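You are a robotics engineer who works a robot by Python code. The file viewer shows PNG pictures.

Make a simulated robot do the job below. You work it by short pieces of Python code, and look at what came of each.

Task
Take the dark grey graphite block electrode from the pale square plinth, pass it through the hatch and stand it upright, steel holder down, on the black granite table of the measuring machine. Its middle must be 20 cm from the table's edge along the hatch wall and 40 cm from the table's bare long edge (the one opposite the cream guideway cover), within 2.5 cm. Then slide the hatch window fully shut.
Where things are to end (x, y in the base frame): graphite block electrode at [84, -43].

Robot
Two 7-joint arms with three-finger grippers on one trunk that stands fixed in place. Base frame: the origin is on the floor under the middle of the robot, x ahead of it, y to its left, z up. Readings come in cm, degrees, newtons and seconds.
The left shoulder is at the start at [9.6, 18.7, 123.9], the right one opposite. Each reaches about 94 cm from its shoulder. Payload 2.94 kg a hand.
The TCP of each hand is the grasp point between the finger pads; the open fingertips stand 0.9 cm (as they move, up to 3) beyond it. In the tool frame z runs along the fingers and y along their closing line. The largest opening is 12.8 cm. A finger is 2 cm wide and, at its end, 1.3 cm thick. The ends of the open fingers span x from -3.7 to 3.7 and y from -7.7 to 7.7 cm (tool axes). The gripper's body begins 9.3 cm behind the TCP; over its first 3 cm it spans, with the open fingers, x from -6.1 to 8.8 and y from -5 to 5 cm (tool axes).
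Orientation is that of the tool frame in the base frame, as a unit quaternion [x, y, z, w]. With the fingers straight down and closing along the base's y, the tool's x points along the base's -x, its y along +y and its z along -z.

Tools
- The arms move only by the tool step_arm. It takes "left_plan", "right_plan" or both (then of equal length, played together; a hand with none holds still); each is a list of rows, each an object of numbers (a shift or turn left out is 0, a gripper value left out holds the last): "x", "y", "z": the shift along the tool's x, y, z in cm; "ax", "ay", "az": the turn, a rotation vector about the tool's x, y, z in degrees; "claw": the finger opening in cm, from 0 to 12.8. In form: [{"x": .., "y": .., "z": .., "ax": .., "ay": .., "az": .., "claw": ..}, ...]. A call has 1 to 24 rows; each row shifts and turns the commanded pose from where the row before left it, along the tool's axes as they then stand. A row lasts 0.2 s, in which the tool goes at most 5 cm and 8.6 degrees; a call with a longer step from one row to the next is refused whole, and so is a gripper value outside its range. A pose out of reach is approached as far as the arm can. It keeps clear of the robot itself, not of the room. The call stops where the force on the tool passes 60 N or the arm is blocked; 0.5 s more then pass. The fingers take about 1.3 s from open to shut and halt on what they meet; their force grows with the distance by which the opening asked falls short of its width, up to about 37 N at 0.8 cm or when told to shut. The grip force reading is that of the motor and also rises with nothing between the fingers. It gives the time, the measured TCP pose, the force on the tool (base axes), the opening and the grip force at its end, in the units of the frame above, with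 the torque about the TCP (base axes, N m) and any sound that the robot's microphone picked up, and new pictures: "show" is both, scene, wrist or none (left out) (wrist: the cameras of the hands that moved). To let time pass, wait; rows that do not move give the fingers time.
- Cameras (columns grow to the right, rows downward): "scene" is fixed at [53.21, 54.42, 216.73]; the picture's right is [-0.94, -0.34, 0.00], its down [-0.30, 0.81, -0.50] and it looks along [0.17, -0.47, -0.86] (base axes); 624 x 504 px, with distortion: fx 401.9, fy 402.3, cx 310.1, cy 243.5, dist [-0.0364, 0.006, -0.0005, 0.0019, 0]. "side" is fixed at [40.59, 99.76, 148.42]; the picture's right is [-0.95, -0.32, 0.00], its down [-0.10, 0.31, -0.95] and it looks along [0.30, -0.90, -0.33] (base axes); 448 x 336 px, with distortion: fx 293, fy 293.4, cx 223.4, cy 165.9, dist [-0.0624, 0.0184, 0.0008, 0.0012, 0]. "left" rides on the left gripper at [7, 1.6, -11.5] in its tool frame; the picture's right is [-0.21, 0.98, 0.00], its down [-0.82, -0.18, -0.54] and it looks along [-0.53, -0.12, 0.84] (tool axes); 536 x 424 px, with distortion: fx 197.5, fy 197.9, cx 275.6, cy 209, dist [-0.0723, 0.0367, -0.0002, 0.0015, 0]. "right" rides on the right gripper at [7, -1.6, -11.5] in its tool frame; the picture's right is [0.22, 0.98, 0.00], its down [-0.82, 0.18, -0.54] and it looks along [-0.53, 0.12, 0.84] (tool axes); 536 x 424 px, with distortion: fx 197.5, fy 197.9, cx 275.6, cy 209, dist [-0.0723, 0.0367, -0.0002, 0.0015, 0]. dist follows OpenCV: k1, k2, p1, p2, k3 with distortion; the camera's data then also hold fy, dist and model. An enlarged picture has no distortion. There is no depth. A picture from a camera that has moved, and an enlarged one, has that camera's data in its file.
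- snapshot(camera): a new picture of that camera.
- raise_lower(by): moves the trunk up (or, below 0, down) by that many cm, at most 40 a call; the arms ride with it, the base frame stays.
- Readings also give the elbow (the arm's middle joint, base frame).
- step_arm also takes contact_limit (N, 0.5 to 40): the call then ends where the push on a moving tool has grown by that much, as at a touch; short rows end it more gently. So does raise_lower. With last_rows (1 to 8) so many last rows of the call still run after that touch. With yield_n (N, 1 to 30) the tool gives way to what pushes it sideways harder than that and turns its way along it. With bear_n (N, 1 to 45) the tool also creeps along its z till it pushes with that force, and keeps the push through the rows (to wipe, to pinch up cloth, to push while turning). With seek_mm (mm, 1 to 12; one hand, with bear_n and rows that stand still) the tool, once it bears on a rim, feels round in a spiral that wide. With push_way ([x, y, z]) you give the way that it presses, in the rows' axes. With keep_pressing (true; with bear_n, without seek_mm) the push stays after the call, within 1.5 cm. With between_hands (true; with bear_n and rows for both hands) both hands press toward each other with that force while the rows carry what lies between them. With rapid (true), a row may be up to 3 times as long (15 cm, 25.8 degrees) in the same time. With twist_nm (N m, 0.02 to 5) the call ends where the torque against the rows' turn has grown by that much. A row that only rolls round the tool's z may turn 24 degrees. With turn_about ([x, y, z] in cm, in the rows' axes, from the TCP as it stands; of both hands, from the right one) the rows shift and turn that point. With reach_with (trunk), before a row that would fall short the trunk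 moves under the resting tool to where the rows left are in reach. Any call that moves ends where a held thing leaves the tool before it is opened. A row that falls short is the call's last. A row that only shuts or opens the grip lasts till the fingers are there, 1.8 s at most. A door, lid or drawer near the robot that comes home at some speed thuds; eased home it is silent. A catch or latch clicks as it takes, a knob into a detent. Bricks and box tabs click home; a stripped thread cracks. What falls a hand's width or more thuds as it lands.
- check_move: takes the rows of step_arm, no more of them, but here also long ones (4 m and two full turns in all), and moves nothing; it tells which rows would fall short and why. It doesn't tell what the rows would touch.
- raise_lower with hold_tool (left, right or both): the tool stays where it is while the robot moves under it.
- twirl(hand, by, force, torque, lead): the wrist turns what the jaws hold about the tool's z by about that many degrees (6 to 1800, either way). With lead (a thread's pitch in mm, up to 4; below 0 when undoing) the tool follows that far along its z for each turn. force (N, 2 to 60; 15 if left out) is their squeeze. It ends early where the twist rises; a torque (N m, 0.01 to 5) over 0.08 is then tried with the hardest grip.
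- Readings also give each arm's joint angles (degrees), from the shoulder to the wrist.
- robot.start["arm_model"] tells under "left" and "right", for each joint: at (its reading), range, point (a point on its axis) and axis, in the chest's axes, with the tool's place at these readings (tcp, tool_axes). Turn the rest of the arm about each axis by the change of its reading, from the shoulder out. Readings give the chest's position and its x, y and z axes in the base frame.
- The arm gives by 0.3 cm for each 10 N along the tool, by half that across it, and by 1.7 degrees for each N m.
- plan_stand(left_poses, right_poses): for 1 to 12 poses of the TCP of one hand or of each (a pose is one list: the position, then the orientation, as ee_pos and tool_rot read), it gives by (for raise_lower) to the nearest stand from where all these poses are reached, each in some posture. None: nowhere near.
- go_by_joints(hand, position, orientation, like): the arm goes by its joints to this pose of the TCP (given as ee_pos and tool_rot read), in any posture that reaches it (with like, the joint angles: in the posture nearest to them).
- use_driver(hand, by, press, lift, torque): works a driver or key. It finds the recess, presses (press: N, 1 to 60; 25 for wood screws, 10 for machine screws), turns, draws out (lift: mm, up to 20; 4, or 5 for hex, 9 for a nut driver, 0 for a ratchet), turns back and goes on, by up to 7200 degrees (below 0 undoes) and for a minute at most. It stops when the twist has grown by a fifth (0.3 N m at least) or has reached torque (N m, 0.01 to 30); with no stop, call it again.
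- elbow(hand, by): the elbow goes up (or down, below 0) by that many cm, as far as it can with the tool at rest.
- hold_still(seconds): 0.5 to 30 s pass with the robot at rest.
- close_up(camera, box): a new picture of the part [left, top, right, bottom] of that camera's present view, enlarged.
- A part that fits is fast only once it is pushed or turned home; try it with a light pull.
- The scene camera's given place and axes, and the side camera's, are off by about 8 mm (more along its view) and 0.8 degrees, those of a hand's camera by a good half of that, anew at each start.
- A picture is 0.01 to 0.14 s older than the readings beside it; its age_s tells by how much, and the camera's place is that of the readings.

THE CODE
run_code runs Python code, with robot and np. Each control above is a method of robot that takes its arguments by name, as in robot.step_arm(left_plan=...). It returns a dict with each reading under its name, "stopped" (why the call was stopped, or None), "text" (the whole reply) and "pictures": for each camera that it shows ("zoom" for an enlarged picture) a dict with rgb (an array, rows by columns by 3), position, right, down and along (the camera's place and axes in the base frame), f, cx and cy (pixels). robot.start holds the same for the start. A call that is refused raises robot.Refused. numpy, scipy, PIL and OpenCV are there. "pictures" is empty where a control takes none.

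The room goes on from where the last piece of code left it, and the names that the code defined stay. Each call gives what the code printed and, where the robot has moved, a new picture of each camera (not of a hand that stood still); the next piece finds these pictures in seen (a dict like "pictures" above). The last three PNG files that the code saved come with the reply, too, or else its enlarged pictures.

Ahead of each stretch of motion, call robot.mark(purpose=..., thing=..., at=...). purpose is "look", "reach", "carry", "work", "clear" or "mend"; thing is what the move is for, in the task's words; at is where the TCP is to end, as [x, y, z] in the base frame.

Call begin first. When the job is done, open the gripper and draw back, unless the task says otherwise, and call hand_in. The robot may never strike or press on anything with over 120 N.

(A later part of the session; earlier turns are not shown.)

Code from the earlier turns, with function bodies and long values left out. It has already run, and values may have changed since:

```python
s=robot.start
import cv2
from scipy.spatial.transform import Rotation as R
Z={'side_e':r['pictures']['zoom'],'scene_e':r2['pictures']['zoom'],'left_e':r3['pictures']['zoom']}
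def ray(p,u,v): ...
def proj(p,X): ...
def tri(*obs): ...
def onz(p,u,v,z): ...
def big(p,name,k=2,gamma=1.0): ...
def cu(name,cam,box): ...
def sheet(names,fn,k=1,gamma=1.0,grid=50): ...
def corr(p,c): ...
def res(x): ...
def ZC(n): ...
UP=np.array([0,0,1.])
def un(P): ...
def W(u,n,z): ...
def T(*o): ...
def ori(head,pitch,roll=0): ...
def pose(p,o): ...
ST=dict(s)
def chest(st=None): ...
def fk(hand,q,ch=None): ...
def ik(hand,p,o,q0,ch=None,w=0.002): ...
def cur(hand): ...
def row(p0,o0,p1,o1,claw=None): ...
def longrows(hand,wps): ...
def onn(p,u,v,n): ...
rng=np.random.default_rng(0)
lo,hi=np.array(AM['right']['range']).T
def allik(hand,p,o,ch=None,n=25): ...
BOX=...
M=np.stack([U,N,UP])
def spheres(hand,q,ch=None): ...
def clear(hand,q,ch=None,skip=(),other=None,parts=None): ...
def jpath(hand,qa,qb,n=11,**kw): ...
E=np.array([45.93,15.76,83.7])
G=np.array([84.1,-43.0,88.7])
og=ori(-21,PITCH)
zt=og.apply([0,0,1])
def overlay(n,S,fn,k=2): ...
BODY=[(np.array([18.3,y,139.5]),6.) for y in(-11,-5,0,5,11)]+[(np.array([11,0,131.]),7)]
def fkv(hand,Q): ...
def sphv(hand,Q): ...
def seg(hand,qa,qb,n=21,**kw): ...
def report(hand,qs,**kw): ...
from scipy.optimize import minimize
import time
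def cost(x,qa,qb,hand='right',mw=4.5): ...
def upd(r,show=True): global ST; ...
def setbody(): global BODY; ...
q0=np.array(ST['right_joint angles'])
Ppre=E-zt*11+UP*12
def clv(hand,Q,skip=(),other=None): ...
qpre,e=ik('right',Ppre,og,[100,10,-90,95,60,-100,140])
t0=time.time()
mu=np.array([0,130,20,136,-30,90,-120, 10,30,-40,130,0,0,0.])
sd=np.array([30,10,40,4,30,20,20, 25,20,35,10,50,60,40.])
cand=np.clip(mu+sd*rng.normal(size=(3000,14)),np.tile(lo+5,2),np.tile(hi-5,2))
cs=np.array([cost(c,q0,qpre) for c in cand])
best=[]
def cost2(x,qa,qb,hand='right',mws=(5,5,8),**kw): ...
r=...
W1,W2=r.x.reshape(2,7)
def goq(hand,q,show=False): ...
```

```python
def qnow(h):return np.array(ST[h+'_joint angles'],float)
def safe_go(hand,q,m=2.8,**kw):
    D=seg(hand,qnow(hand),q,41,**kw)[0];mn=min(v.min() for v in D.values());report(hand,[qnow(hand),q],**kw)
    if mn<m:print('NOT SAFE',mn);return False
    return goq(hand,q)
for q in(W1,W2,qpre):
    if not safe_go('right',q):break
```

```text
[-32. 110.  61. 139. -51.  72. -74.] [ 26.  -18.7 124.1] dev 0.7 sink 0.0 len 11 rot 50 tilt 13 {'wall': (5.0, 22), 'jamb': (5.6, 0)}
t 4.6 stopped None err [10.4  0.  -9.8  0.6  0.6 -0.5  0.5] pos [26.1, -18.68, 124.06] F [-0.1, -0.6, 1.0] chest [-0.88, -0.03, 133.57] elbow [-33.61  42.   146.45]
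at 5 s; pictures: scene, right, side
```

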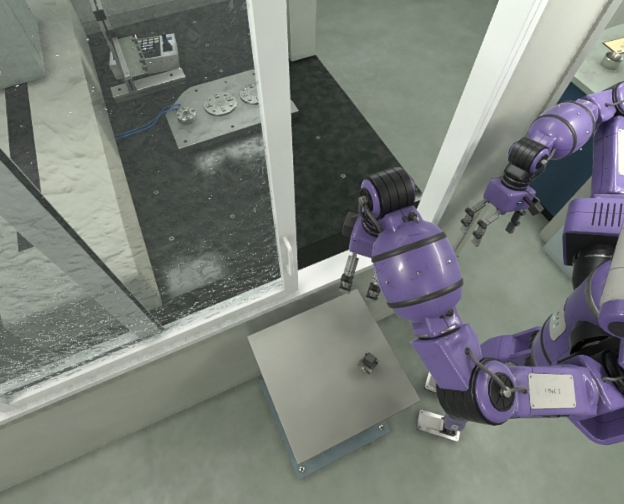

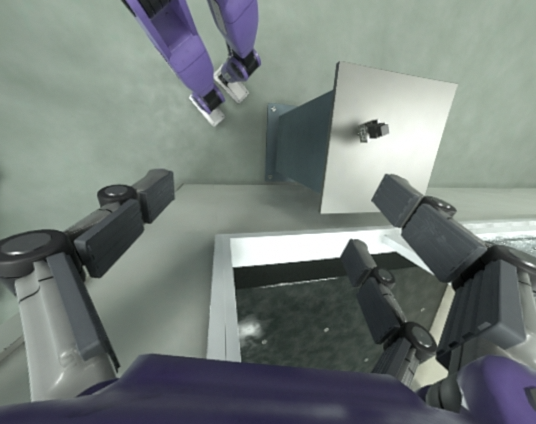

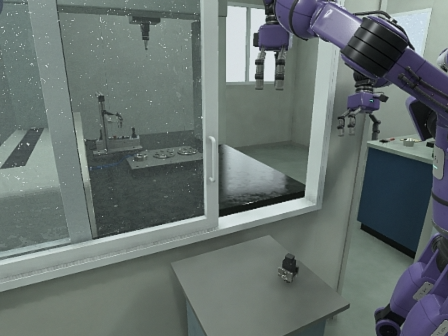

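```python
r=minimize(cost2,W2,args=(qnow('right'),qpre,'right',(5.5,8)),method='L-BFGS-B',bounds=list(zip(lo+5,hi-5)),options={'maxiter':100,'eps':.05})
W2=r.x;report('right',[qnow('right'),W2,qpre])
for q in(W2,qpre):
    if not safe_go('right',q,3.0):break
```

```text
[-20.  37. -27. 139. -83. -12.  -7.] [ 35.   -9.2 108.9] dev 5.5 sink 0.1 len 24 rot 169 tilt 103 {'wall': (4.0, 13), 'jamb': (4.5, 10), 'body': (8.6, 40)}
[ 101.    6.  -89.  101.   61. -100.  137.] [ 40.   17.9 104.7] dev 10.1 sink 2.6 len 55 rot 213 tilt 133 {'wall': (9.0, 25), 'jamb': (8.0, 25), 'elec': (9.1, 32), 'arm': (11.5, 40), 'body': (8.4, 2)}
[-20.  37. -27. 139. -83. -12.  -7.] [ 35.   -9.2 108.9] dev 5.5 sink 0.1 len 24 rot 169 tilt 103 {'wall': (4.0, 13), 'jamb': (4.5, 10), 'body': (8.6, 40)}
t 8.9 stopped None err [ 42.1  30.2 -51.    1.2   1.7 -49.8  11.4] pos [35.07, -9.16, 108.94] F [-1.0, -1.1, -0.6] chest [-0.98, -0.0, 133.59] elbow [-29.43  43.5  117.11]
at 9 s; pictures: scene, right, side
```

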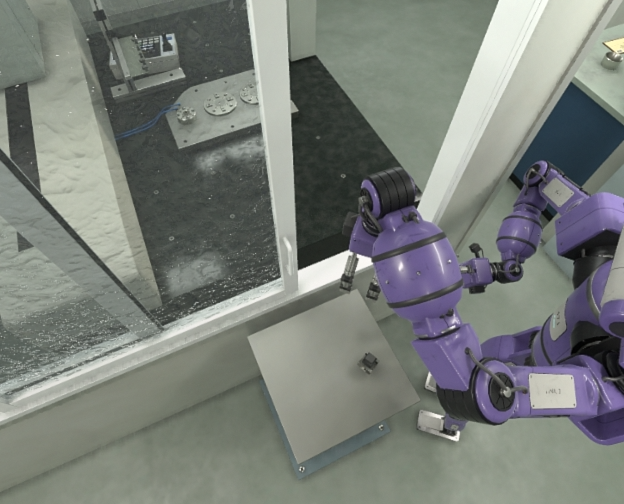

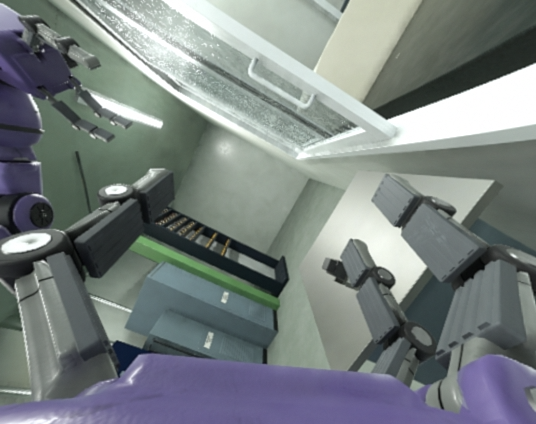

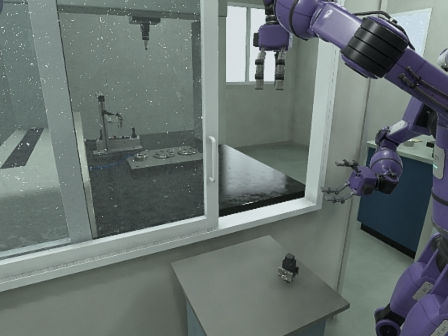

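```python
qa=np.array([-10.2,127.6,43.7,120.8,-42.4,83.7,-114.6]);qb=W1+np.array([10.4,0,-9.8,.6,.6,-.5,.5]);qc=qnow('right')
print(ST['text'])
report('right',[qb,qc]);print(clv('right',qc)[0])
def jac(hand,q,ch=None):
    t,Rt,p,a=fk(hand,q,ch);return np.vstack([np.cross(a,t-p).T/100,a.T]),t,Rt
def dls(hand,p,o,q,step=.1,it=300,ch=None):
    q=np.array(q,float)
    for i in range(it):
        J,t,Rt=jac(hand,q,ch);e=np.concatenate([(p-t)/100,cv2.Rodrigues(o@Rt.T)[0][:,0]])
        if np.linalg.norm(e)<1e-4:break
        d=J.T@np.linalg.solve(J@J.T+1e-4*np.eye(6),e);d*=min(1,step/np.abs(d).max());q=np.clip(q+np.degrees(d),lo,hi)
    return q,np.linalg.norm(e)
for a,b in((q0,qa),(qa,qb),(qb,qc)):
    t,Rt,_,_=fk('right',b);print(b.round(),[dls('right',t,Rt,a,st)[0].round() for st in(.05,.3)])
def selfmotion(hand,q,sg,n=40,d=3,ch=None):
    t,Rt,_,_=fk(hand,q,ch);out=[];prev=None
    for i in range(n):
        v=np.linalg.svd(jac(hand,q,ch)[0])[2][-1]
        if prev is None:v=v*np.sign(v[2])*sg
        elif v@prev<0:v=-v
        prev=v;q2=q+v*d
        if (q2<lo).any() or (q2>hi).any():break
        q,e=dls(hand,t,Rt,q2,ch=ch);out.append(q)
    return out
for q in selfmotion('right',qc,1,70)[::4]:
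    D=clv('right',q)[0];print(q.round(),fk('right',q)[2][3].round(),{k:D[k].round(1) for k in('wall','body')})
```

```text
t: 8.9
left_ee_pos: [54.77, 13.36, 143.59]
left_tool_rot: [0.0, 1.0, -0.001, 0.0]
left_contact_force: [-0.5, 0.3, -0.9]
left_ft_torque: [0.01, 0.0, -0.01]
left_width: 12.79
left_finger_force: 0.0
left_joint angles: [117.0, 55.3, -67.1, 71.6, 109.0, -115.1, 48.2]
left_elbow: [32.85, 33.87, 152.21]
right_ee_pos: [35.07, -9.16, 108.94]
right_tool_rot: [0.607, -0.268, 0.476, -0.577]
right_contact_force: [-1.0, -1.1, -0.6]
right_ft_torque: [0.03, 0.0, 0.01]
right_width: 12.83
right_finger_force: 0.0
right_joint angles: [22.3, 67.1, -77.9, 140.2, -81.4, -61.7, 4.5]
right_elbow: [9.95, -51.57, 117.11]
trunk travel left (down, up): [-54.0, 0.7]
chest position: [-0.98, -0.0, 133.59]
chest axes: [[0.9889, 0.0, -0.1489], [0.0, 1.0, 0.0], [0.1489, 0.0, 0.9889]]
[ 22.  67. -78. 140. -81. -62.   4.] [ 35.   -9.2 108.9] dev 7.7 sink 0.0 len 27 rot 167 tilt 103 {'wall': (3.3, 40), 'jamb': (4.1, 13), 'body': (11.1, 40)}
{'wall': array([3.29346496]), 'jamb': array([15.98501462]), 'sill': array([22.05105709]), 'sash': array([39.45621419]), 'plinth': array([24.21780003]), 'table': array([37.39761851]), 'handle': array([40.19895806]), 'elec': array([23.49390033]), 'arm': array([33.29001081]), 'body': array([11.12709722])}
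[ -10.  128.   44.  121.  -42.   84. -115.] [array([   2.,  133.,   28.,  121.,  -38.,   79., -120.]), array([   2.,  133.,   29.,  121.,  -38.,   79., -120.])]
[-21. 110.  51. 140. -50.  71. -73.] [array([ -8., 111.,  38., 140., -49.,  71., -73.]), array([ -7., 111.,  37., 140., -49.,  71., -73.])]
[ 22.  67. -78. 140. -81. -62.   4.] [array([-24.,  26., -20., 138.,   1.,  -1., -95.]), array([-24.,  27., -20., 138.,  -4.,  -1., -89.])]
[ 21.  67. -76. 140. -82. -60.   4.] [  9. -52. 117.] {'wall': array([3.9]), 'body': array([11.1])}
[ 14.  65. -68. 140. -82. -55.   3.] [  6. -51. 115.] {'wall': array([6.4]), 'body': array([11.1])}
[  7.  63. -60. 140. -83. -49.   2.] [  3. -51. 114.] {'wall': array([9.3]), 'body': array([11.1])}
[  1.  60. -53. 140. -83. -43.   1.] [  0. -50. 113.] {'wall': array([12.6]), 'body': array([11.1])}
[ -5.  56. -46. 139. -84. -36.   0.] [ -3. -49. 111.] {'wall': array([16.1]), 'body': array([11.1])}
[-10.  51. -39. 139. -84. -29.  -1.] [ -6. -47. 110.] {'wall': array([17.]), 'body': array([11.1])}
[-15.  45. -34. 139. -85. -22.  -3.] [ -9. -44. 108.] {'wall': array([17.]), 'body': array([10.6])}
[-19.  39. -28. 139. -85. -14.  -5.] [-12. -41. 107.] {'wall': array([17.]), 'body': array([9.])}
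[-22.  33. -24. 139. -82.  -7.  -9.] [-15. -38. 106.] {'wall': array([17.]), 'body': array([7.6])}
[-23.  29. -22. 138. -76.  -3. -17.] [-16. -36. 105.] {'wall': array([17.]), 'body': array([6.8])}
[-24.  28. -21. 138. -67.  -2. -26.] [-16. -35. 105.] {'wall': array([17.]), 'body': array([6.5])}
[-24.  28. -21. 138. -59.  -2. -34.] [-16. -35. 105.] {'wall': array([17.]), 'body': array([6.4])}
[-24.  27. -21. 138. -51.  -1. -43.] [-16. -35. 105.] {'wall': array([17.]), 'body': array([6.3])}
[-24.  27. -21. 138. -42.  -1. -51.] [-16. -35. 105.] {'wall': array([17.]), 'body': array([6.3])}
[-24.  27. -21. 138. -34.  -1. -60.] [-16. -35. 105.] {'wall': array([17.]), 'body': array([6.2])}
[-24.  27. -21. 138. -25.  -1. -68.] [-16. -35. 105.] {'wall': array([17.]), 'body': array([6.2])}
[-24.  27. -21. 138. -17.  -1. -77.] [-16. -35. 105.] {'wall': array([17.]), 'body': array([6.1])}
[-24.  27. -20. 138.  -8.  -1. -85.] [-16. -35. 105.] {'wall': array([17.]), 'body': array([6.1])}
at 9 s; pictures: none, as the robot has not moved
```

```python
man=selfmotion('right',qpre,-1,60,5)[::-1]+[qpre]+selfmotion('right',qpre,1,60,5)
low=selfmotion('right',qc,1,30)
for st in(qc,low[12],low[24]):
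    print('from',st.round())
    for q in man[::4]:
        D,dev,sink,*_=seg('right',st,q);print('  ',q.round(),'dev %.0f sink %.0f'%(dev,sink),{k:float(v.min().round(1)) for k,v in D.items() if v.min()<8})
from scipy.spatial.transform import Slerp
def simrows(hand,q,wps,ch=None):
    t,Rt,_,_=fk(hand,q,ch);o=R.from_matrix(Rt);out=[q]
    for p1,o1 in wps:
        n=int(max(np.linalg.norm(p1-t)/2,np.degrees((o.inv()*o1).magnitude())/4))+1
        for f in np.linspace(0,1,n+1)[1:]:
            q,e=dls(hand,t+(p1-t)*f,(o*R.from_rotvec((o.inv()*o1).as_rotvec()*f)).as_matrix(),q,ch=ch,it=30);out.append(q)
        t,o=np.array(p1),o1
    return np.array(out)
def showq(hand,Q,k=4,**kw):
    D,t,Rt=clv(hand,Q,**kw)
    for i in list(range(0,len(Q)-1,k))+[len(Q)-1]:print(Q[i].round(),t[i].round(),'elb',un(fk(hand,Q[i])[2][3]).round(),{k_:float(v[i].round(1)) for k_,v in D.items() if v[i]<9})
showq('right',simrows('right',qc,[(Ppre,og)]))
print(robot.check_move(right_plan=longrows('right',[(Ppre,og)]))['text'])
```

```text
from [ 22.  67. -78. 140. -81. -62.   4.]
   [ 168.  -23. -134.   99.  136.  -25.  126.] dev 14 sink 9 {'wall': -1.3, 'jamb': -2.1, 'elec': 7.1, 'arm': -2.4, 'body': -6.2}
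   [ 162.  -18. -131.   99.  122.  -31.  136.] dev 12 sink 8 {'wall': -1.3, 'jamb': -2.1, 'elec': 6.6, 'arm': -1.2, 'body': -3.8}
   [ 154.  -13. -127.  100.  109.  -40.  143.] dev 9 sink 7 {'wall': -1.4, 'jamb': -2.1, 'elec': 6.4, 'arm': 0.8, 'body': -1.5}
   [ 145.   -7. -121.  100.   98.  -51.  146.] dev 7 sink 6 {'wall': -1.4, 'jamb': -2.3, 'elec': 5.6, 'arm': 3.6, 'body': 2.1}
   [ 135.   -1. -115.  100.   89.  -63.  147.] dev 8 sink 5 {'wall': -1.4, 'jamb': -2.1, 'elec': 5.0, 'arm': 6.3, 'body': 6.1}
   [ 125.    3. -107.  101.   81.  -75.  146.] dev 10 sink 5 {'wall': -1.2, 'jamb': -2.0, 'elec': 5.0}
   [114.   5. -99. 101.  72. -87. 143.] dev 12 sink 4 {'wall': -0.8, 'jamb': -1.6, 'elec': 4.9}
   [104.   6. -91. 101.  64. -98. 139.] dev 13 sink 4 {'wall': -0.2, 'jamb': -0.7, 'elec': 5.3}
   [  93.    6.  -83.  101.   54. -108.  133.] dev 14 sink 4 {'wall': 0.6, 'jamb': 0.2, 'elec': 5.9}
from [  1.  60. -53. 140. -83. -43.   1.]
   [ 168.  -23. -134.   99.  136.  -25.  126.] dev 24 sink 9 {'wall': 2.9, 'jamb': 1.9, 'arm': -2.4, 'body': -6.2}
   [ 162.  -18. -131.   99.  122.  -31.  136.] dev 22 sink 8 {'wall': 2.7, 'jamb': 1.7, 'arm': -1.2, 'body': -3.8}
   [ 154.  -13. -127.  100.  109.  -40.  143.] dev 18 sink 7 {'wall': 2.4, 'jamb': 1.5, 'arm': 0.8, 'body': -1.5}
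   [ 145.   -7. -121.  100.   98.  -51.  146.] dev 14 sink 6 {'wall': 2.2, 'jamb': 1.2, 'arm': 3.6, 'body': 2.1}
   [ 135.   -1. -115.  100.   89.  -63.  147.] dev 10 sink 5 {'wall': 2.1, 'jamb': 1.1, 'arm': 6.3, 'body': 6.1}
   [ 125.    3. -107.  101.   81.  -75.  146.] dev 7 sink 4 {'wall': 2.1, 'jamb': 1.1}
   [114.   5. -99. 101.  72. -87. 143.] dev 9 sink 4 {'wall': 2.5, 'jamb': 1.5, 'elec': 7.8}
   [104.   6. -91. 101.  64. -98. 139.] dev 12 sink 4 {'wall': 3.3, 'jamb': 2.3, 'elec': 7.3}
   [  93.    6.  -83.  101.   54. -108.  133.] dev 13 sink 4 {'wall': 4.5, 'jamb': 3.5, 'elec': 7.0}
from [-15.  45. -34. 139. -85. -22.  -3.]
   [ 168.  -23. -134.   99.  136.  -25.  126.] dev 36 sink 10 {'jamb': 7.7, 'arm': -2.4, 'body': -6.2}
   [ 162.  -18. -131.   99.  122.  -31.  136.] dev 33 sink 9 {'jamb': 7.1, 'arm': -1.2, 'body': -3.8}
   [ 154.  -13. -127.  100.  109.  -40.  143.] dev 29 sink 8 {'wall': 7.6, 'jamb': 6.6, 'arm': 0.8, 'body': -1.5}
   [ 145.   -7. -121.  100.   98.  -51.  146.] dev 24 sink 6 {'wall': 7.0, 'jamb': 6.0, 'arm': 3.6, 'body': 2.1}
   [ 135.   -1. -115.  100.   89.  -63.  147.] dev 18 sink 5 {'wall': 6.6, 'jamb': 5.6, 'arm': 6.3, 'body': 6.1}
   [ 125.    3. -107.  101.   81.  -75.  146.] dev 14 sink 4 {'wall': 6.3, 'jamb': 5.3}
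   [114.   5. -99. 101.  72. -87. 143.] dev 10 sink 3 {'wall': 6.4, 'jamb': 5.4}
   [104.   6. -91. 101.  64. -98. 139.] dev 10 sink 3 {'wall': 7.0, 'jamb': 6.0}
   [  93.    6.  -83.  101.   54. -108.  133.] dev 12 sink 3 {'jamb': 7.1}
[ 22.  67. -78. 140. -81. -62.   4.] [ 35.  -9. 109.] elb [-29.  43. 117.] {'wall': 3.3}
[ 20.  53. -76. 139. -75. -70.   1.] [ 36.  -6. 108.] elb [-26.  40. 109.] {'wall': 7.0, 'body': 6.0}
[ 18.  38. -74. 137. -72. -78.  -0.] [ 36.  -3. 108.] elb [-21.  34. 103.] {'body': 2.3}
[ 16.  24. -71. 132. -70. -86.   1.] [ 37.   0. 107.] elb [-16.  28.  99.] {'body': 1.5}
[ 15.  10. -67. 127. -69. -92.   5.] [ 37.   3. 107.] elb [-11.  21.  97.] {'body': -0.6}
[ 14.  -2. -64. 121. -68. -97.  11.] [ 38.   6. 107.] elb [-7. 15. 97.] {'body': -1.6}
[  14.  -13.  -59.  114.  -67. -100.   19.] [ 38.   9. 106.] elb [-2. 10. 99.] {'body': -4.1}
[  15.  -23.  -53.  108.  -64. -103.   28.] [ 39.  13. 106.] elb [  2.   6. 101.] {'body': -5.3}
[  28.  -23.  -49.  102.  -49. -115.   45.] [ 40.  15. 105.] elb [  7.  10. 103.] {'body': -1.2}
[  32.  -23.  -45.   99.  -40. -115.   57.] [ 42.  17. 104.] elb [  8.  11. 104.] {'body': -0.4}
right hand would fall short: row 1 (row 1: joint 2, 6 at its end (1 is at the shoulder); short by 2.2 cm and 11.0 degrees; another posture of the arm reaches the last pose; with reach_with the robot looks for a place from which the rows are in reach)
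at 9 s; pictures: scene, side
```

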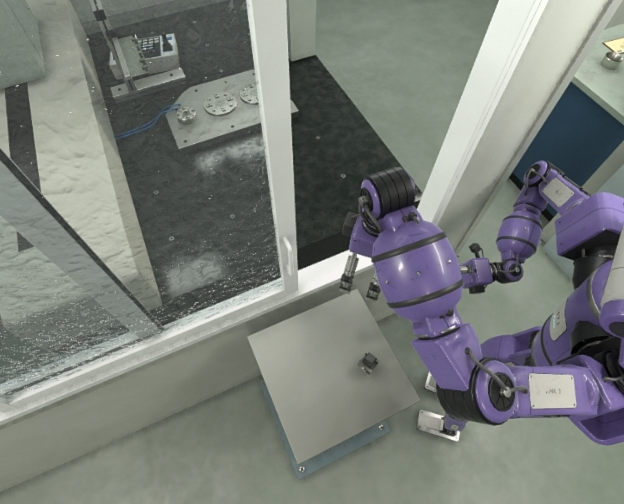

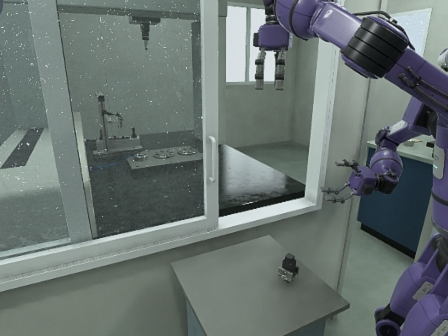

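```python
pc,oc=cur('right')
def omix(a,b,f):return a*R.from_rotvec((a.inv()*b).as_rotvec()*f)
for p1,f in(([42,3,107],.25),([42,8,107],.25),([43,10,107],.35),([42,8,107],.1)):
    Q=simrows('right',qc,[(np.array(p1,float),omix(oc,og,f))]);print(p1,f);showq('right',Q,3)
    for q in man[16::8]:
        D,dev,sink,plen,rot,*_=seg('right',Q[-1],q);print('     ->',q.round(),'dev %.0f sink %.0f len %.0f rot %.0f'%(dev,sink,plen,rot),{k:float(v.min().round(1)) for k,v in D.items() if v.min()<9})
```

```text
[42, 3, 107] 0.25
[ 22.  67. -78. 140. -81. -62.   4.] [ 35.  -9. 109.] elb [-29.  43. 117.] {'wall': 3.3}
[ 23.  53. -76. 137. -73. -67.  -0.] [ 37.  -5. 108.] elb [-25.  41. 110.] {'wall': 5.8, 'body': 7.8}
[ 24.  39. -73. 132. -68. -73.  -2.] [ 40.  -1. 108.] elb [-19.  37. 105.] {'body': 6.2}
[ 25.  26. -70. 125. -65. -78.  -1.] [ 42.   3. 107.] elb [-13.  32. 101.] {'body': 6.8}
     -> [ 135.   -1. -115.  100.   89.  -63.  147.] dev 13 sink 6 len 45 rot 169 {'jamb': 8.1, 'elec': 7.7, 'arm': 6.3, 'body': 6.1}
     -> [114.   5. -99. 101.  72. -87. 143.] dev 7 sink 4 len 30 rot 143 {'wall': 8.8, 'jamb': 7.7, 'elec': 6.6, 'body': 6.8}
     -> [  93.    6.  -83.  101.   54. -108.  133.] dev 7 sink 4 len 24 rot 125 {'jamb': 8.7, 'elec': 5.7, 'body': 6.8}
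[42, 8, 107] 0.25
[ 22.  67. -78. 140. -81. -62.   4.] [ 35.  -9. 109.] elb [-29.  43. 117.] {'wall': 3.3}
[ 23.  52. -76. 137. -73. -67.  -2.] [ 37.  -4. 108.] elb [-24.  40. 109.] {'wall': 6.1, 'body': 7.3}
[ 24.  36. -74. 131. -69. -73.  -5.] [ 39.   1. 108.] elb [-18.  36. 104.] {'body': 5.5}
[ 25.  22. -71. 123. -67. -78.  -4.] [ 41.   6. 107.] elb [-11.  31. 100.] {'body': 5.7}
[ 26.  18. -70. 120. -66. -79.  -3.] [ 42.   8. 107.] elb [ -9.  29. 100.] {'body': 5.3}
     -> [ 135.   -1. -115.  100.   89.  -63.  147.] dev 15 sink 7 len 46 rot 172 {'elec': 8.3, 'arm': 6.3, 'body': 5.3}
     -> [114.   5. -99. 101.  72. -87. 143.] dev 9 sink 4 len 30 rot 144 {'elec': 7.2, 'body': 5.3}
     -> [  93.    6.  -83.  101.   54. -108.  133.] dev 6 sink 4 len 21 rot 126 {'elec': 6.1, 'body': 5.3}
[43, 10, 107] 0.35
[ 22.  67. -78. 140. -81. -62.   4.] [ 35.  -9. 109.] elb [-29.  43. 117.] {'wall': 3.3}
[ 23.  53. -76. 138. -73. -68.  -1.] [ 37.  -5. 108.] elb [-25.  41. 110.] {'wall': 6.0, 'body': 7.3}
[ 23.  38. -74. 133. -69. -74.  -4.] [ 39.  -0. 108.] elb [-19.  36. 104.] {'body': 5.2}
[ 24.  25. -71. 126. -67. -79.  -3.] [ 41.   4. 108.] elb [-13.  31. 100.] {'body': 5.3}
[ 25.  12. -68. 118. -66. -83.  -0.] [ 42.   9. 107.] elb [-7. 26. 99.] {'body': 4.4}
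[ 25.   8. -67. 114. -66. -84.   2.] [ 43.  10. 107.] elb [-6. 24. 99.] {'elec': 8.8, 'body': 4.4}
     -> [ 135.   -1. -115.  100.   89.  -63.  147.] dev 18 sink 7 len 52 rot 165 {'elec': 8.8, 'arm': 6.3, 'body': 4.4}
     -> [114.   5. -99. 101.  72. -87. 143.] dev 11 sink 4 len 33 rot 135 {'elec': 8.4, 'body': 4.4}
     -> [  93.    6.  -83.  101.   54. -108.  133.] dev 6 sink 3 len 21 rot 114 {'elec': 7.5, 'body': 4.4}
[42, 8, 107] 0.1
[ 22.  67. -78. 140. -81. -62.   4.] [ 35.  -9. 109.] elb [-29.  43. 117.] {'wall': 3.3}
[ 25.  55. -77. 137. -74. -64.  -3.] [ 37.  -4. 108.] elb [-24.  42. 111.] {'wall': 4.8, 'body': 8.6}
[ 27.  43. -76. 132. -69. -66.  -8.] [ 39.   1. 108.] elb [-19.  39. 106.] {'wall': 7.3, 'body': 7.4}
[ 29.  32. -74. 125. -67. -69. -10.] [ 41.   6. 107.] elb [-13.  36. 103.] {'body': 8.0}
[ 30.  28. -74. 122. -66. -69. -10.] [ 42.   8. 107.] elb [-11.  35. 102.] {'body': 8.6}
     -> [ 135.   -1. -115.  100.   89.  -63.  147.] dev 12 sink 6 len 39 rot 183 {'wall': 7.7, 'jamb': 6.7, 'elec': 7.1, 'arm': 6.3, 'body': 6.1}
     -> [114.   5. -99. 101.  72. -87. 143.] dev 8 sink 4 len 26 rot 160 {'wall': 7.6, 'jamb': 6.6, 'elec': 6.0, 'body': 8.6}
     -> [  93.    6.  -83.  101.   54. -108.  133.] dev 8 sink 4 len 22 rot 145 {'wall': 8.6, 'jamb': 7.6, 'elec': 5.3, 'body': 8.6}
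at 9 s; pictures: none, as the robot has not moved
```

```python
def mkrows(hand,wps,claw=None,step=4.,ang=7.,start=None):
    p,o=start if start is not None else cur(hand);out=[]
    for w in wps:
        p1,o1=np.array(w[0],float),w[1]
        n=int(np.ceil(max(np.linalg.norm(p1-p)/step,np.degrees((o.inv()*o1).magnitude())/ang,1e-3)))
        pp,oo=p,o
        for f in np.linspace(0,1,n+1)[1:]:
            pn,on=p+(p1-p)*f,omix(o,o1,f);out.append(row(pp,oo,pn,on,claw));pp,oo=pn,on
        p,o=p1,o1
    return out
def move(hand,wps,claw=None,step=4.,ang=7.,start=None,**kw):
    rows=mkrows(hand,wps,claw,step,ang,start)
    r=upd(robot.step_arm(**{hand+'_plan':rows},**kw),False);setbody()
    print('t',r['t'],'rows',len(rows),'stopped',r['stopped'],'pos',r[hand+'_ee_pos'],'q',r[hand+'_joint angles'],'F',r[hand+'_contact_force'],'T',r[hand+'_ft_torque'],'w',r[hand+'_width'],r[hand+'_finger_force'],'elbow',un(r[hand+'_elbow']),'chest',ST['chest position'])
    ex=[k for k in r if k not in s];
    if ex:print({k:r[k] for k in ex})
    return r
wp=[(np.array([43,6,110.]),omix(oc,og,.3))]
print(robot.check_move(right_plan=longrows('right',wp))['text']);print(simrows('right',qc,wp)[-1].round())
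robot.mark(purpose='reach',thing='graphite block electrode',at=[float(v) for v in (E-zt*1.6).round(1)])
r=move('right',wp,claw=8.5,step=3.5)
for q in man[12::4]:
    D,dev,sink,plen,rot,*_=seg('right',qnow('right'),q);print('     ->',q.round(),'dev %.0f sink %.0f len %.0f rot %.0f'%(dev,sink,plen,rot),{k:float(v.min().round(1)) for k,v in D.items() if v.min()<9})
```

```text
every row is in reach
[ 27.  17. -67. 124. -62. -84.  -5.]
t 10.7 rows 6 stopped None pos [42.83, 5.79, 109.96] q [26.7, 17.0, -66.9, 124.7, -62.1, -83.8, -4.6] F [-0.3, -0.1, 0.2] T [0.03, 0.01, 0.04] w 8.51 0.0 elbow [-8.42 29.13 99.64] chest [-0.96, -0.16, 133.6]
{"right joints allow a turn about the tool's z of": [180.0, -190.0]}
     -> [ 145.   -7. -121.  100.   98.  -51.  146.] dev 19 sink 8 len 61 rot 189 {'elec': 8.8, 'arm': 3.6, 'body': 2.1}
     -> [ 135.   -1. -115.  100.   89.  -63.  147.] dev 16 sink 6 len 51 rot 171 {'arm': 6.3, 'body': 5.6}
     -> [ 125.    3. -107.  101.   81.  -75.  146.] dev 12 sink 5 len 41 rot 155 {'arm': 8.7, 'body': 5.6}
     -> [114.   5. -99. 101.  72. -87. 143.] dev 9 sink 4 len 33 rot 142 {'body': 5.6}
     -> [104.   6. -91. 101.  64. -98. 139.] dev 6 sink 3 len 27 rot 131 {'body': 5.6}
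     -> [  93.    6.  -83.  101.   54. -108.  133.] dev 5 sink 3 len 23 rot 122 {'elec': 8.8, 'body': 5.6}
at 11 s; pictures: scene, right, side
```

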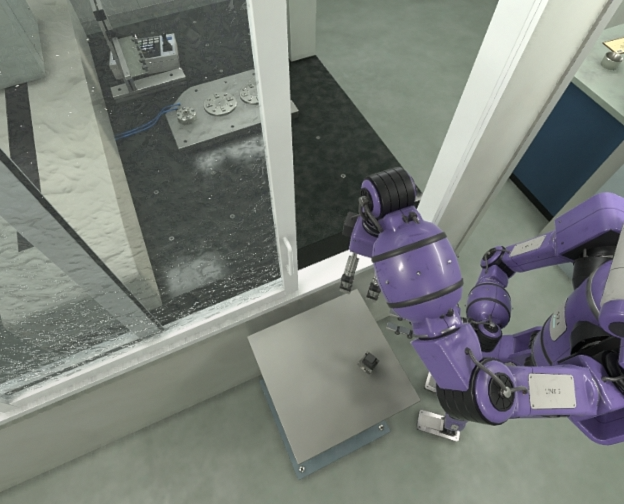

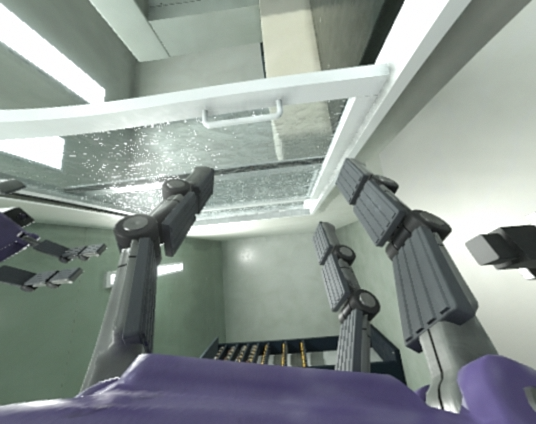

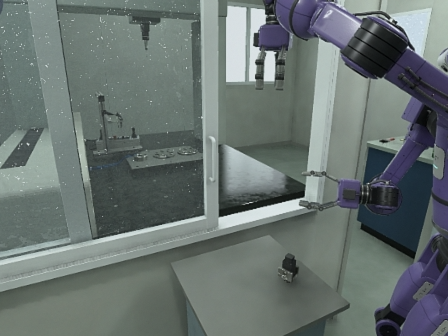

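```python
cu('ri_f','right',[160,130,400,290]);sheet(['ri_f'],'a.png',2,.7,25)
cu('si_f','side',[290,160,370,220]);sheet(['si_f'],'b.png',3,.8,25)
```

```text
at 11 s; pictures: a.png, b.png
```

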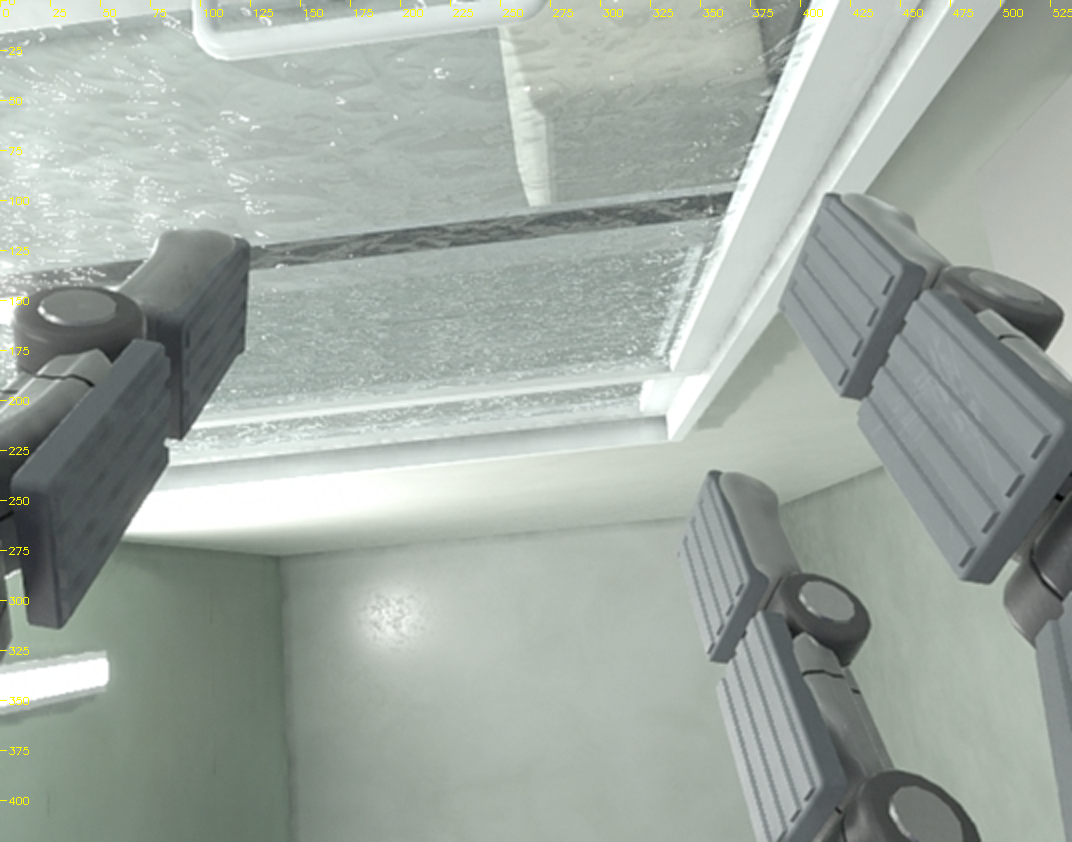

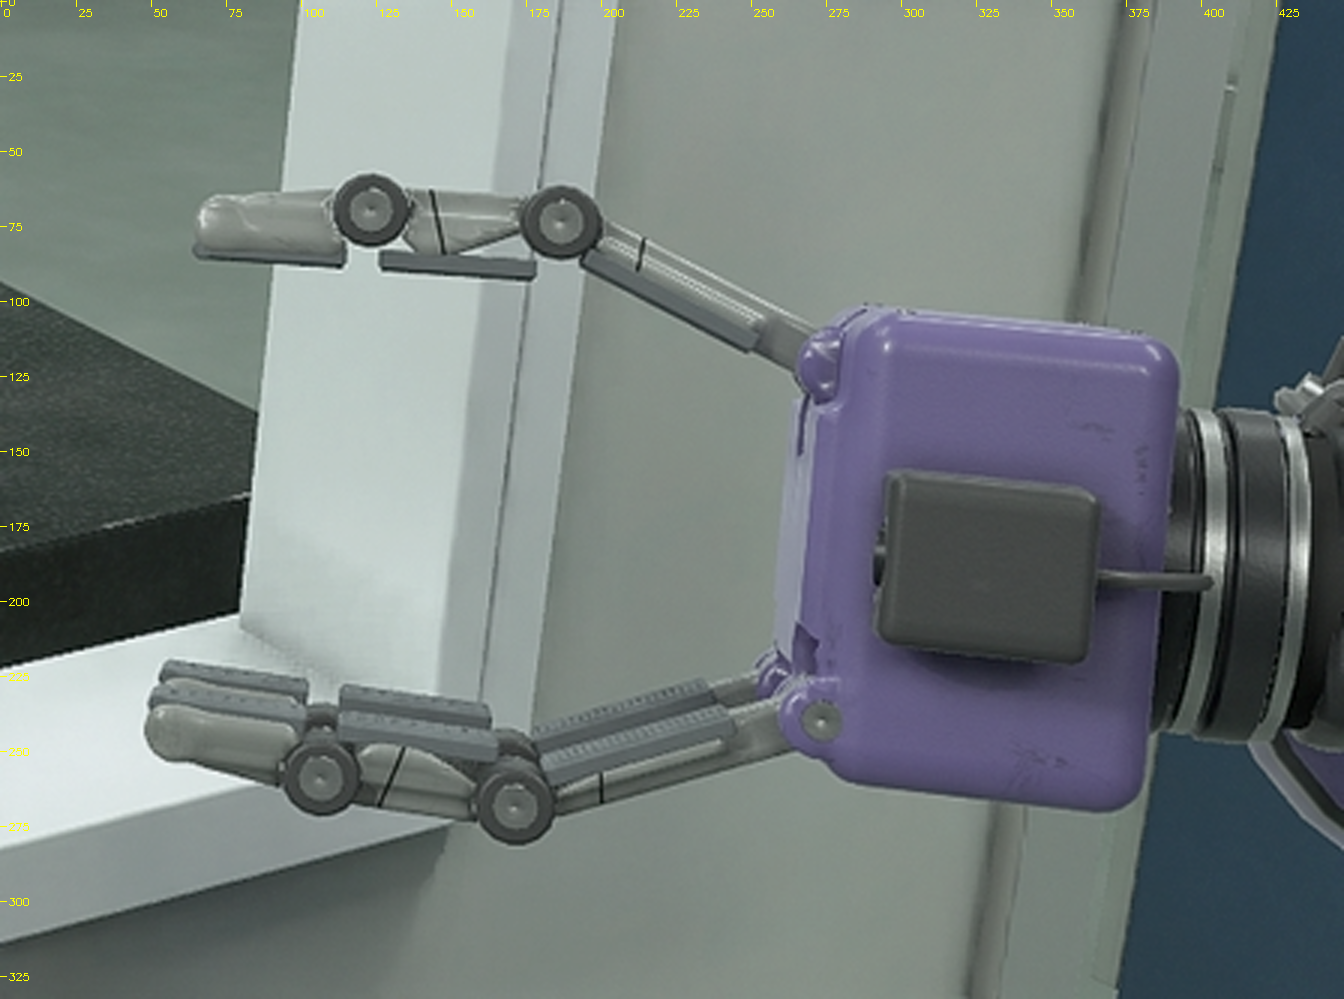

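```python
def tool_plane(p,u,v,yv,pose_):
    o,d=ray(p,u,v);t,Rq=pose_;o=Rq.inv().apply(o-t);d=Rq.inv().apply(d);return (o+d*(yv-o[1])/d[1]).round(2)
ps=cur('right')
for nm,yv,pts in(('thumb',-4.25,[(125,121),(122,174),(90,163),(90,219)]),('near',4.25,[(412,97),(389,153),(454,132),(420,198)]),('far',4.25,[(354,236),(338,276),(378,288),(354,329)])):
    print(nm,[tool_plane(Z['ri_f'],u,v,yv,ps) for u,v in pts])
ps0=(np.array(s['right_ee_pos']),R.from_quat(s['right_tool_rot']))
for nm,yv,pts in(('thumb',-6.4,[(149,132),(152,183)]),('near',6.4,[(534,136),(506,185)]),('far',6.4,[(467,253),(449,286)])):
    print(nm,[tool_plane(Z['ri_j'],u,v,yv,ps0) for u,v in pts])
def tool_px(p,u,v,xv,pose_):
    o,d=ray(p,u,v);t,Rq=pose_;o=Rq.inv().apply(o-t);d=Rq.inv().apply(d);return (o+d*(xv-o[0])/d[0]).round(2)
print([tool_px(ZC('si_f'),u,v,-1,ps) for u,v in[(64,85),(115,88),(124,69),(187,74),(126,90),(178,92)]])
print([tool_px(ZC('si_f'),u,v,-3.6,ps) for u,v in[(50,231),(100,237),(107,259),(171,269),(274,240)]])
```

```text
thumb [array([ 1.8 , -4.25, -0.08]), array([ 0.1 , -4.25, -0.11]), array([ 2.  , -4.25, -3.06]), array([ 0.46, -4.25, -3.03])]
near [array([3.65, 4.25, 2.05]), array([1.64, 4.25, 2.  ]), array([ 3.83,  4.25, -1.26]), array([ 1.77,  4.25, -1.2 ])]
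far [array([-2.02,  4.25,  2.01]), array([-4.07,  4.25,  1.92]), array([-1.6 ,  4.25, -1.34]), array([-3.8 ,  4.25, -1.13])]
thumb [array([ 1.64, -6.4 , -1.25]), array([-0.21, -6.4 , -1.3 ])]
near [array([3.68, 6.4 , 0.22]), array([1.58, 6.4 , 0.24])]
far [array([-2.06,  6.4 ,  0.28]), array([-4.16,  6.4 ,  0.25])]
[array([-1.  , -4.39,  2.26]), array([-1.  , -4.49, -0.69]), array([-1.  , -5.67, -1.11]), array([-1.  , -5.7 , -4.69]), array([-1.  , -4.43, -1.33]), array([-1.  , -4.59, -4.28])]
[array([-3.6 ,  4.22,  2.25]), array([-3.6 ,  4.23, -0.6 ]), array([-3.6 ,  5.46, -1.09]), array([-3.6 ,  5.59, -4.66]), array([ -3.6 ,   3.25, -10.03])]
at 11 s; pictures: none, as the robot has not moved
```

```python
PITCH=57;og=ori(-21.2,PITCH);zt=og.apply([0,0,1]);CZ=1.95
Pg=E-zt*CZ;Ppre=E-zt*13+UP*2
qpre,e=ik('right',Ppre,og,[92,6,-92,88,58,-98,137]);print(qpre.round(),Ppre)
man=selfmotion('right',qpre,-1,60,5)[::-1]+[qpre]+selfmotion('right',qpre,1,60,5)
for q in man[::4]:
    D,dev,sink,plen,rot,*_=seg('right',qnow('right'),q);print('     ->',q.round(),'dev %.0f sink %.0f len %.0f rot %.0f'%(dev,sink,plen,rot),{k:float(v.min().round(1)) for k,v in D.items() if v.min()<9})
def bottom(hand,q,ch=None):
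    c=selfmotion(hand,q,1,90,3,ch);c=[q]+c;z=[fk(hand,x,ch)[2][3][2] for x in c];return c[:int(np.argmin(z))+1]
Q=simrows('right',qpre,[(Pg,og),(Pg+UP*8,og),(W(33,45,105),ori(-45,PITCH))]);showq('right',Q,4,skip=('elec',))
Bq=bottom('right',Q[-1]);print('elbow down');showq('right',np.array(Bq),6,skip=('elec',))
```

```text
[ 92.   3. -94.  95.  54. -97. 137.] [39.32886084 18.32041314 96.60271738]
     -> [ 149.  -23. -133.   93.  110.  -34.  146.] dev 27 sink 8 len 83 rot 219 {'plinth': 8.3, 'elec': 7.5, 'arm': 2.3, 'body': 0.8}
     -> [ 140.  -16. -128.   94.   98.  -44.  150.] dev 23 sink 6 len 72 rot 200 {'elec': 6.6, 'arm': 5.4, 'body': 3.9}
     -> [ 131.  -10. -122.   94.   88.  -55.  151.] dev 19 sink 5 len 61 rot 181 {'elec': 5.6, 'arm': 8.6, 'body': 5.6}
     -> [ 120.   -5. -115.   94.   79.  -67.  150.] dev 14 sink 3 len 51 rot 164 {'elec': 4.8, 'body': 5.6}
     -> [ 110.   -1. -108.   95.   70.  -79.  146.] dev 10 sink 2 len 41 rot 149 {'elec': 4.4, 'body': 5.6}
     -> [ 100.    2. -100.   95.   61.  -89.  141.] dev 7 sink 1 len 34 rot 137 {'elec': 4.3, 'body': 5.6}
     -> [ 89.   3. -92.  95.  51. -99. 135.] dev 5 sink 1 len 28 rot 127 {'elec': 4.8, 'body': 5.6}
     -> [  79.    2.  -84.   95.   41. -107.  127.] dev 4 sink 1 len 24 rot 119 {'elec': 5.4, 'body': 5.6}
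     -> [  70.    1.  -77.   95.   29. -113.  118.] dev 4 sink 0 len 22 rot 113 {'elec': 5.6, 'body': 5.6}
[ 92.   3. -94.  95.  54. -97. 137.] [39. 18. 97.] elb [ 21.  32. 127.] {}
[ 87.   2. -99.  87.  49. -89. 134.] [43. 17. 90.] elb [ 20.  32. 124.] {'plinth': 7.4}
[  85.    3. -101.   81.   47.  -84.  131.] [45. 16. 87.] elb [ 19.  32. 123.] {'plinth': 4.2}
[ 90.   6. -97.  89.  51. -89. 131.] [45. 16. 93.] elb [ 20.  34. 126.] {}
[ 91.  16. -95.  96.  54. -91. 133.] [48. 10. 96.] elb [ 17.  39. 129.] {}
[ 92.  26. -93. 101.  57. -92. 134.] [ 50.   3. 100.] elb [ 13.  43. 131.] {'wall': 7.9, 'jamb': 7.1}
[ 93.  35. -92. 104.  60. -93. 132.] [ 53.  -4. 103.] elb [  9.  47. 134.] {'wall': 2.5, 'jamb': 1.7}
[ 94.  42. -91. 104.  62. -93. 130.] [ 55.  -8. 105.] elb [  6.  49. 136.] {'wall': -1.0, 'jamb': -1.9}
elbow down
[ 94.  42. -91. 104.  62. -93. 130.] [ 55.  -8. 105.] elb [  6.  49. 136.] {'wall': -1.0, 'jamb': -1.9}
[  85.   41.  -80.  104.   55. -100.  126.] [ 55.  -8. 105.] elb [  4.  49. 131.] {'wall': -1.9, 'jamb': -2.9}
[  77.   39.  -69.  104.   48. -107.  120.] [ 55.  -8. 105.] elb [  3.  48. 126.] {'wall': -1.7, 'jamb': -2.7}
[  69.   35.  -59.  104.   39. -114.  113.] [ 55.  -8. 105.] elb [  3.  47. 121.] {'wall': -0.4, 'jamb': -1.4}
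[  68.   34.  -58.  104.   38. -115.  112.] [ 55.  -8. 105.] elb [  3.  47. 120.] {'wall': -0.1, 'jamb': -1.1}
at 11 s; pictures: none, as the robot has not moved
```

```python
def chz(z):
    x=np.interp(z,[102,112,122.18,133.6],[12,9,4.89,-0.9]);p=np.interp(z,[102,112,122.18,133.6],[50,40,26.4,8.7])
    return np.array([x,0,z]),R.from_euler('y',p,degrees=True).as_matrix()
def withchest(z,f):
    global ST
    old=ST;c=chz(z);ST={**ST,'chest position':c[0],'chest axes':c[1].T};setbody()
    try:return f()
    finally:ST=old;setbody()
def simtrunk(hand,q,z0,z1,dz=0):
    t,Rt,_,_=fk(hand,q,chz(z0))
    for f in np.linspace(0,1,12)[1:]:q,e=dls(hand,t+UP*dz*f,Rt,q,ch=chz(z0+(z1-z0)*f))
    return q
def mn(D,ks=('wall','jamb','sill','body')):return {k:float(D[k].min().round(1)) for k in ks}
for P1,h1 in(([50,15,97],-5),([54,12,97],10),([58,10,97],20),([58,10,97],-5)):
    Q=simrows('right',qpre,[(Pg,og),(Pg+UP*6,og),(np.array(P1,float),ori(h1,PITCH))])
    Bq=np.array(bottom('right',Q[-1]));print(P1,h1,'bottom',Bq[-1].round(),fk('right',Bq[-1])[2][3].round(),mn(clv('right',Bq)[0]))
    for hp in(-30,-50):
      for zc in(122.2,115):
        Q2=simrows('right',Bq[-1],[(W(36,58,98),ori((h1+hp)/2,PITCH))])
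        q3=simtrunk('right',Q2[-1],133.6,zc)
        o=ori(hp,PITCH);Pp=G-o.apply([0,0,CZ])
        Q4=simrows('right',q3,[(Pp+UP*4,o),(Pp,o)],ch=chz(zc));a=fk('right',Q4[-1],chz(zc))
        print('    ',hp,zc,Q2[-1].round(),q3.round(),Q4[-1].round(),'err %.1f'%np.linalg.norm(a[0]-Pp),un(a[2][3]).round(),withchest(zc,lambda:mn(clv('right',Q4)[0],('jamb','sill'))))
```

```text
[50, 15, 97] -5 bottom [ 33. -16. -33.  93. -25. -98.  43.] [ 16.  -6. 103.] {'wall': 12.0, 'jamb': 11.0, 'sill': 23.8, 'body': 2.1}
     -30 122.2 [ 42.   6.  -4.  89.  -7. -91.  30.] [  62.   11.    1.  108.   -7. -114.   26.] [ 76.  30.  17.  51.  -1. -75.  20.] err 0.0 [  7.  49. 104.] {'jamb': -1.2, 'sill': 7.8}
     -30 115 [ 42.   6.  -4.  89.  -7. -91.  30.] [  84.  -11.   24.  115.  -40. -115.   -7.] [ 93.  19.  46.  67. -27. -85.  -1.] err 0.0 [16. 47. 97.] {'jamb': 8.2, 'sill': 6.1}
     -50 122.2 [ 44.   3.  -3.  86. -14. -93.  38.] [  64.    7.    1.  106.  -16. -115.   32.] [ 83.  28.  17.  40. -15. -76.  42.] err 0.0 [ 11.  49. 107.] {'jamb': 2.3, 'sill': 8.4}
     -50 115 [ 44.   3.  -3.  86. -14. -93.  38.] [  84.  -11.   21.  113.  -45. -115.    3.] [ 96.  19.  42.  59. -38. -85.  24.] err 0.0 [18. 47. 99.] {'jamb': 8.9, 'sill': 7.6}
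[54, 12, 97] 10 bottom [ 34. -13. -25.  96. -14. -92.  23.] [ 17.  -9. 102.] {'wall': 6.0, 'jamb': 5.1, 'sill': 18.4, 'body': 3.5}
     -30 122.2 [ 41.   5.   0.  90.  -5. -89.  19.] [  62.    9.    4.  110.   -5. -112.   17.] [ 77.  29.  20.  51.  -3. -75.  18.] err 0.0 [  8.  48. 104.] {'jamb': -0.4, 'sill': 8.0}
     -30 115 [ 41.   5.   0.  90.  -5. -89.  19.] [  85.  -12.   28.  117.  -37. -115.  -15.] [ 94.  18.  49.  67. -29. -84.  -2.] err 0.0 [17. 46. 97.] {'jamb': 8.9, 'sill': 6.5}
     -50 122.2 [ 42.   2.   0.  88. -13. -91.  28.] [  63.    7.    4.  108.  -13. -113.   24.] [ 84.  27.  19.  40. -17. -75.  41.] err 0.0 [ 11.  48. 107.] {'jamb': 2.8, 'sill': 8.4}
     -50 115 [ 42.   2.   0.  88. -13. -91.  28.] [  84.  -11.   23.  115.  -41. -115.   -4.] [ 97.  19.  44.  59. -39. -84.  23.] err 0.0 [18. 47. 99.] {'jamb': 9.2, 'sill': 7.9}
[58, 10, 97] 20 bottom [ 37. -11. -16.  92.  -6. -88.   8.] [ 19. -10. 103.] {'wall': 3.0, 'jamb': 2.0, 'sill': 14.6, 'body': 4.7}
     -30 122.2 [ 40.   3.   4.  91.  -4. -88.  12.] [  61.    8.    7.  110.   -4. -111.   11.] [ 77.  27.  23.  51.  -6. -75.  17.] err 0.0 [  8.  48. 104.] {'jamb': 0.4, 'sill': 8.2}
     -30 115 [ 40.   3.   4.  91.  -4. -88.  12.] [  87.  -13.   31.  117.  -35. -115.  -22.] [ 95.  17.  51.  67. -31. -83.  -4.] err 0.0 [18. 46. 98.] {'jamb': 9.4, 'sill': 7.0}
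     -50 122.2 [ 41.   0.   3.  89. -12. -89.  21.] [  62.    5.    6.  109.  -13. -112.   17.] [ 84.  26.  22.  40. -20. -75.  40.] err 0.0 [ 11.  48. 107.] {'jamb': 3.3, 'sill': 8.4}
     -50 115 [ 41.   0.   3.  89. -12. -89.  21.] [  85.  -12.   25.  116.  -39. -115.  -10.] [ 97.  18.  45.  59. -41. -84.  23.] err 0.0 [18. 46. 99.] {'jamb': 9.5, 'sill': 8.1}
[58, 10, 97] -5 bottom [ 40. -14. -21.  87. -21. -92.  36.] [ 20.  -7. 104.] {'wall': 8.0, 'jamb': 7.1, 'sill': 16.0, 'body': 4.1}
     -30 122.2 [ 42.   3.  -1.  89. -10. -90.  27.] [  62.    8.    3.  108.  -10. -113.   23.] [ 77.  29.  20.  51.  -3. -75.  18.] err 0.0 [  8.  48. 104.] {'jamb': -0.4, 'sill': 8.2}
     -30 115 [ 42.   3.  -1.  89. -10. -90.  27.] [  84.  -11.   24.  115.  -40. -115.   -7.] [ 93.  19.  46.  67. -27. -85.  -1.] err 0.0 [16. 47. 97.] {'jamb': 8.2, 'sill': 6.1}
     -50 122.2 [ 43.   1.  -1.  86. -17. -92.  36.] [  64.    6.    3.  106.  -18. -114.   30.] [ 84.  27.  19.  40. -17. -75.  41.] err 0.0 [ 11.  48. 107.] {'jamb': 2.7, 'sill': 8.4}
     -50 115 [ 43.   1.  -1.  86. -17. -92.  36.] [  84.  -11.   21.  113.  -45. -115.    3.] [ 96.  19.  42.  59. -38. -85.  24.] err 0.0 [18. 47. 99.] {'jamb': 8.9, 'sill': 7.6}
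at 11 s; pictures: none, as the robot has not moved
```

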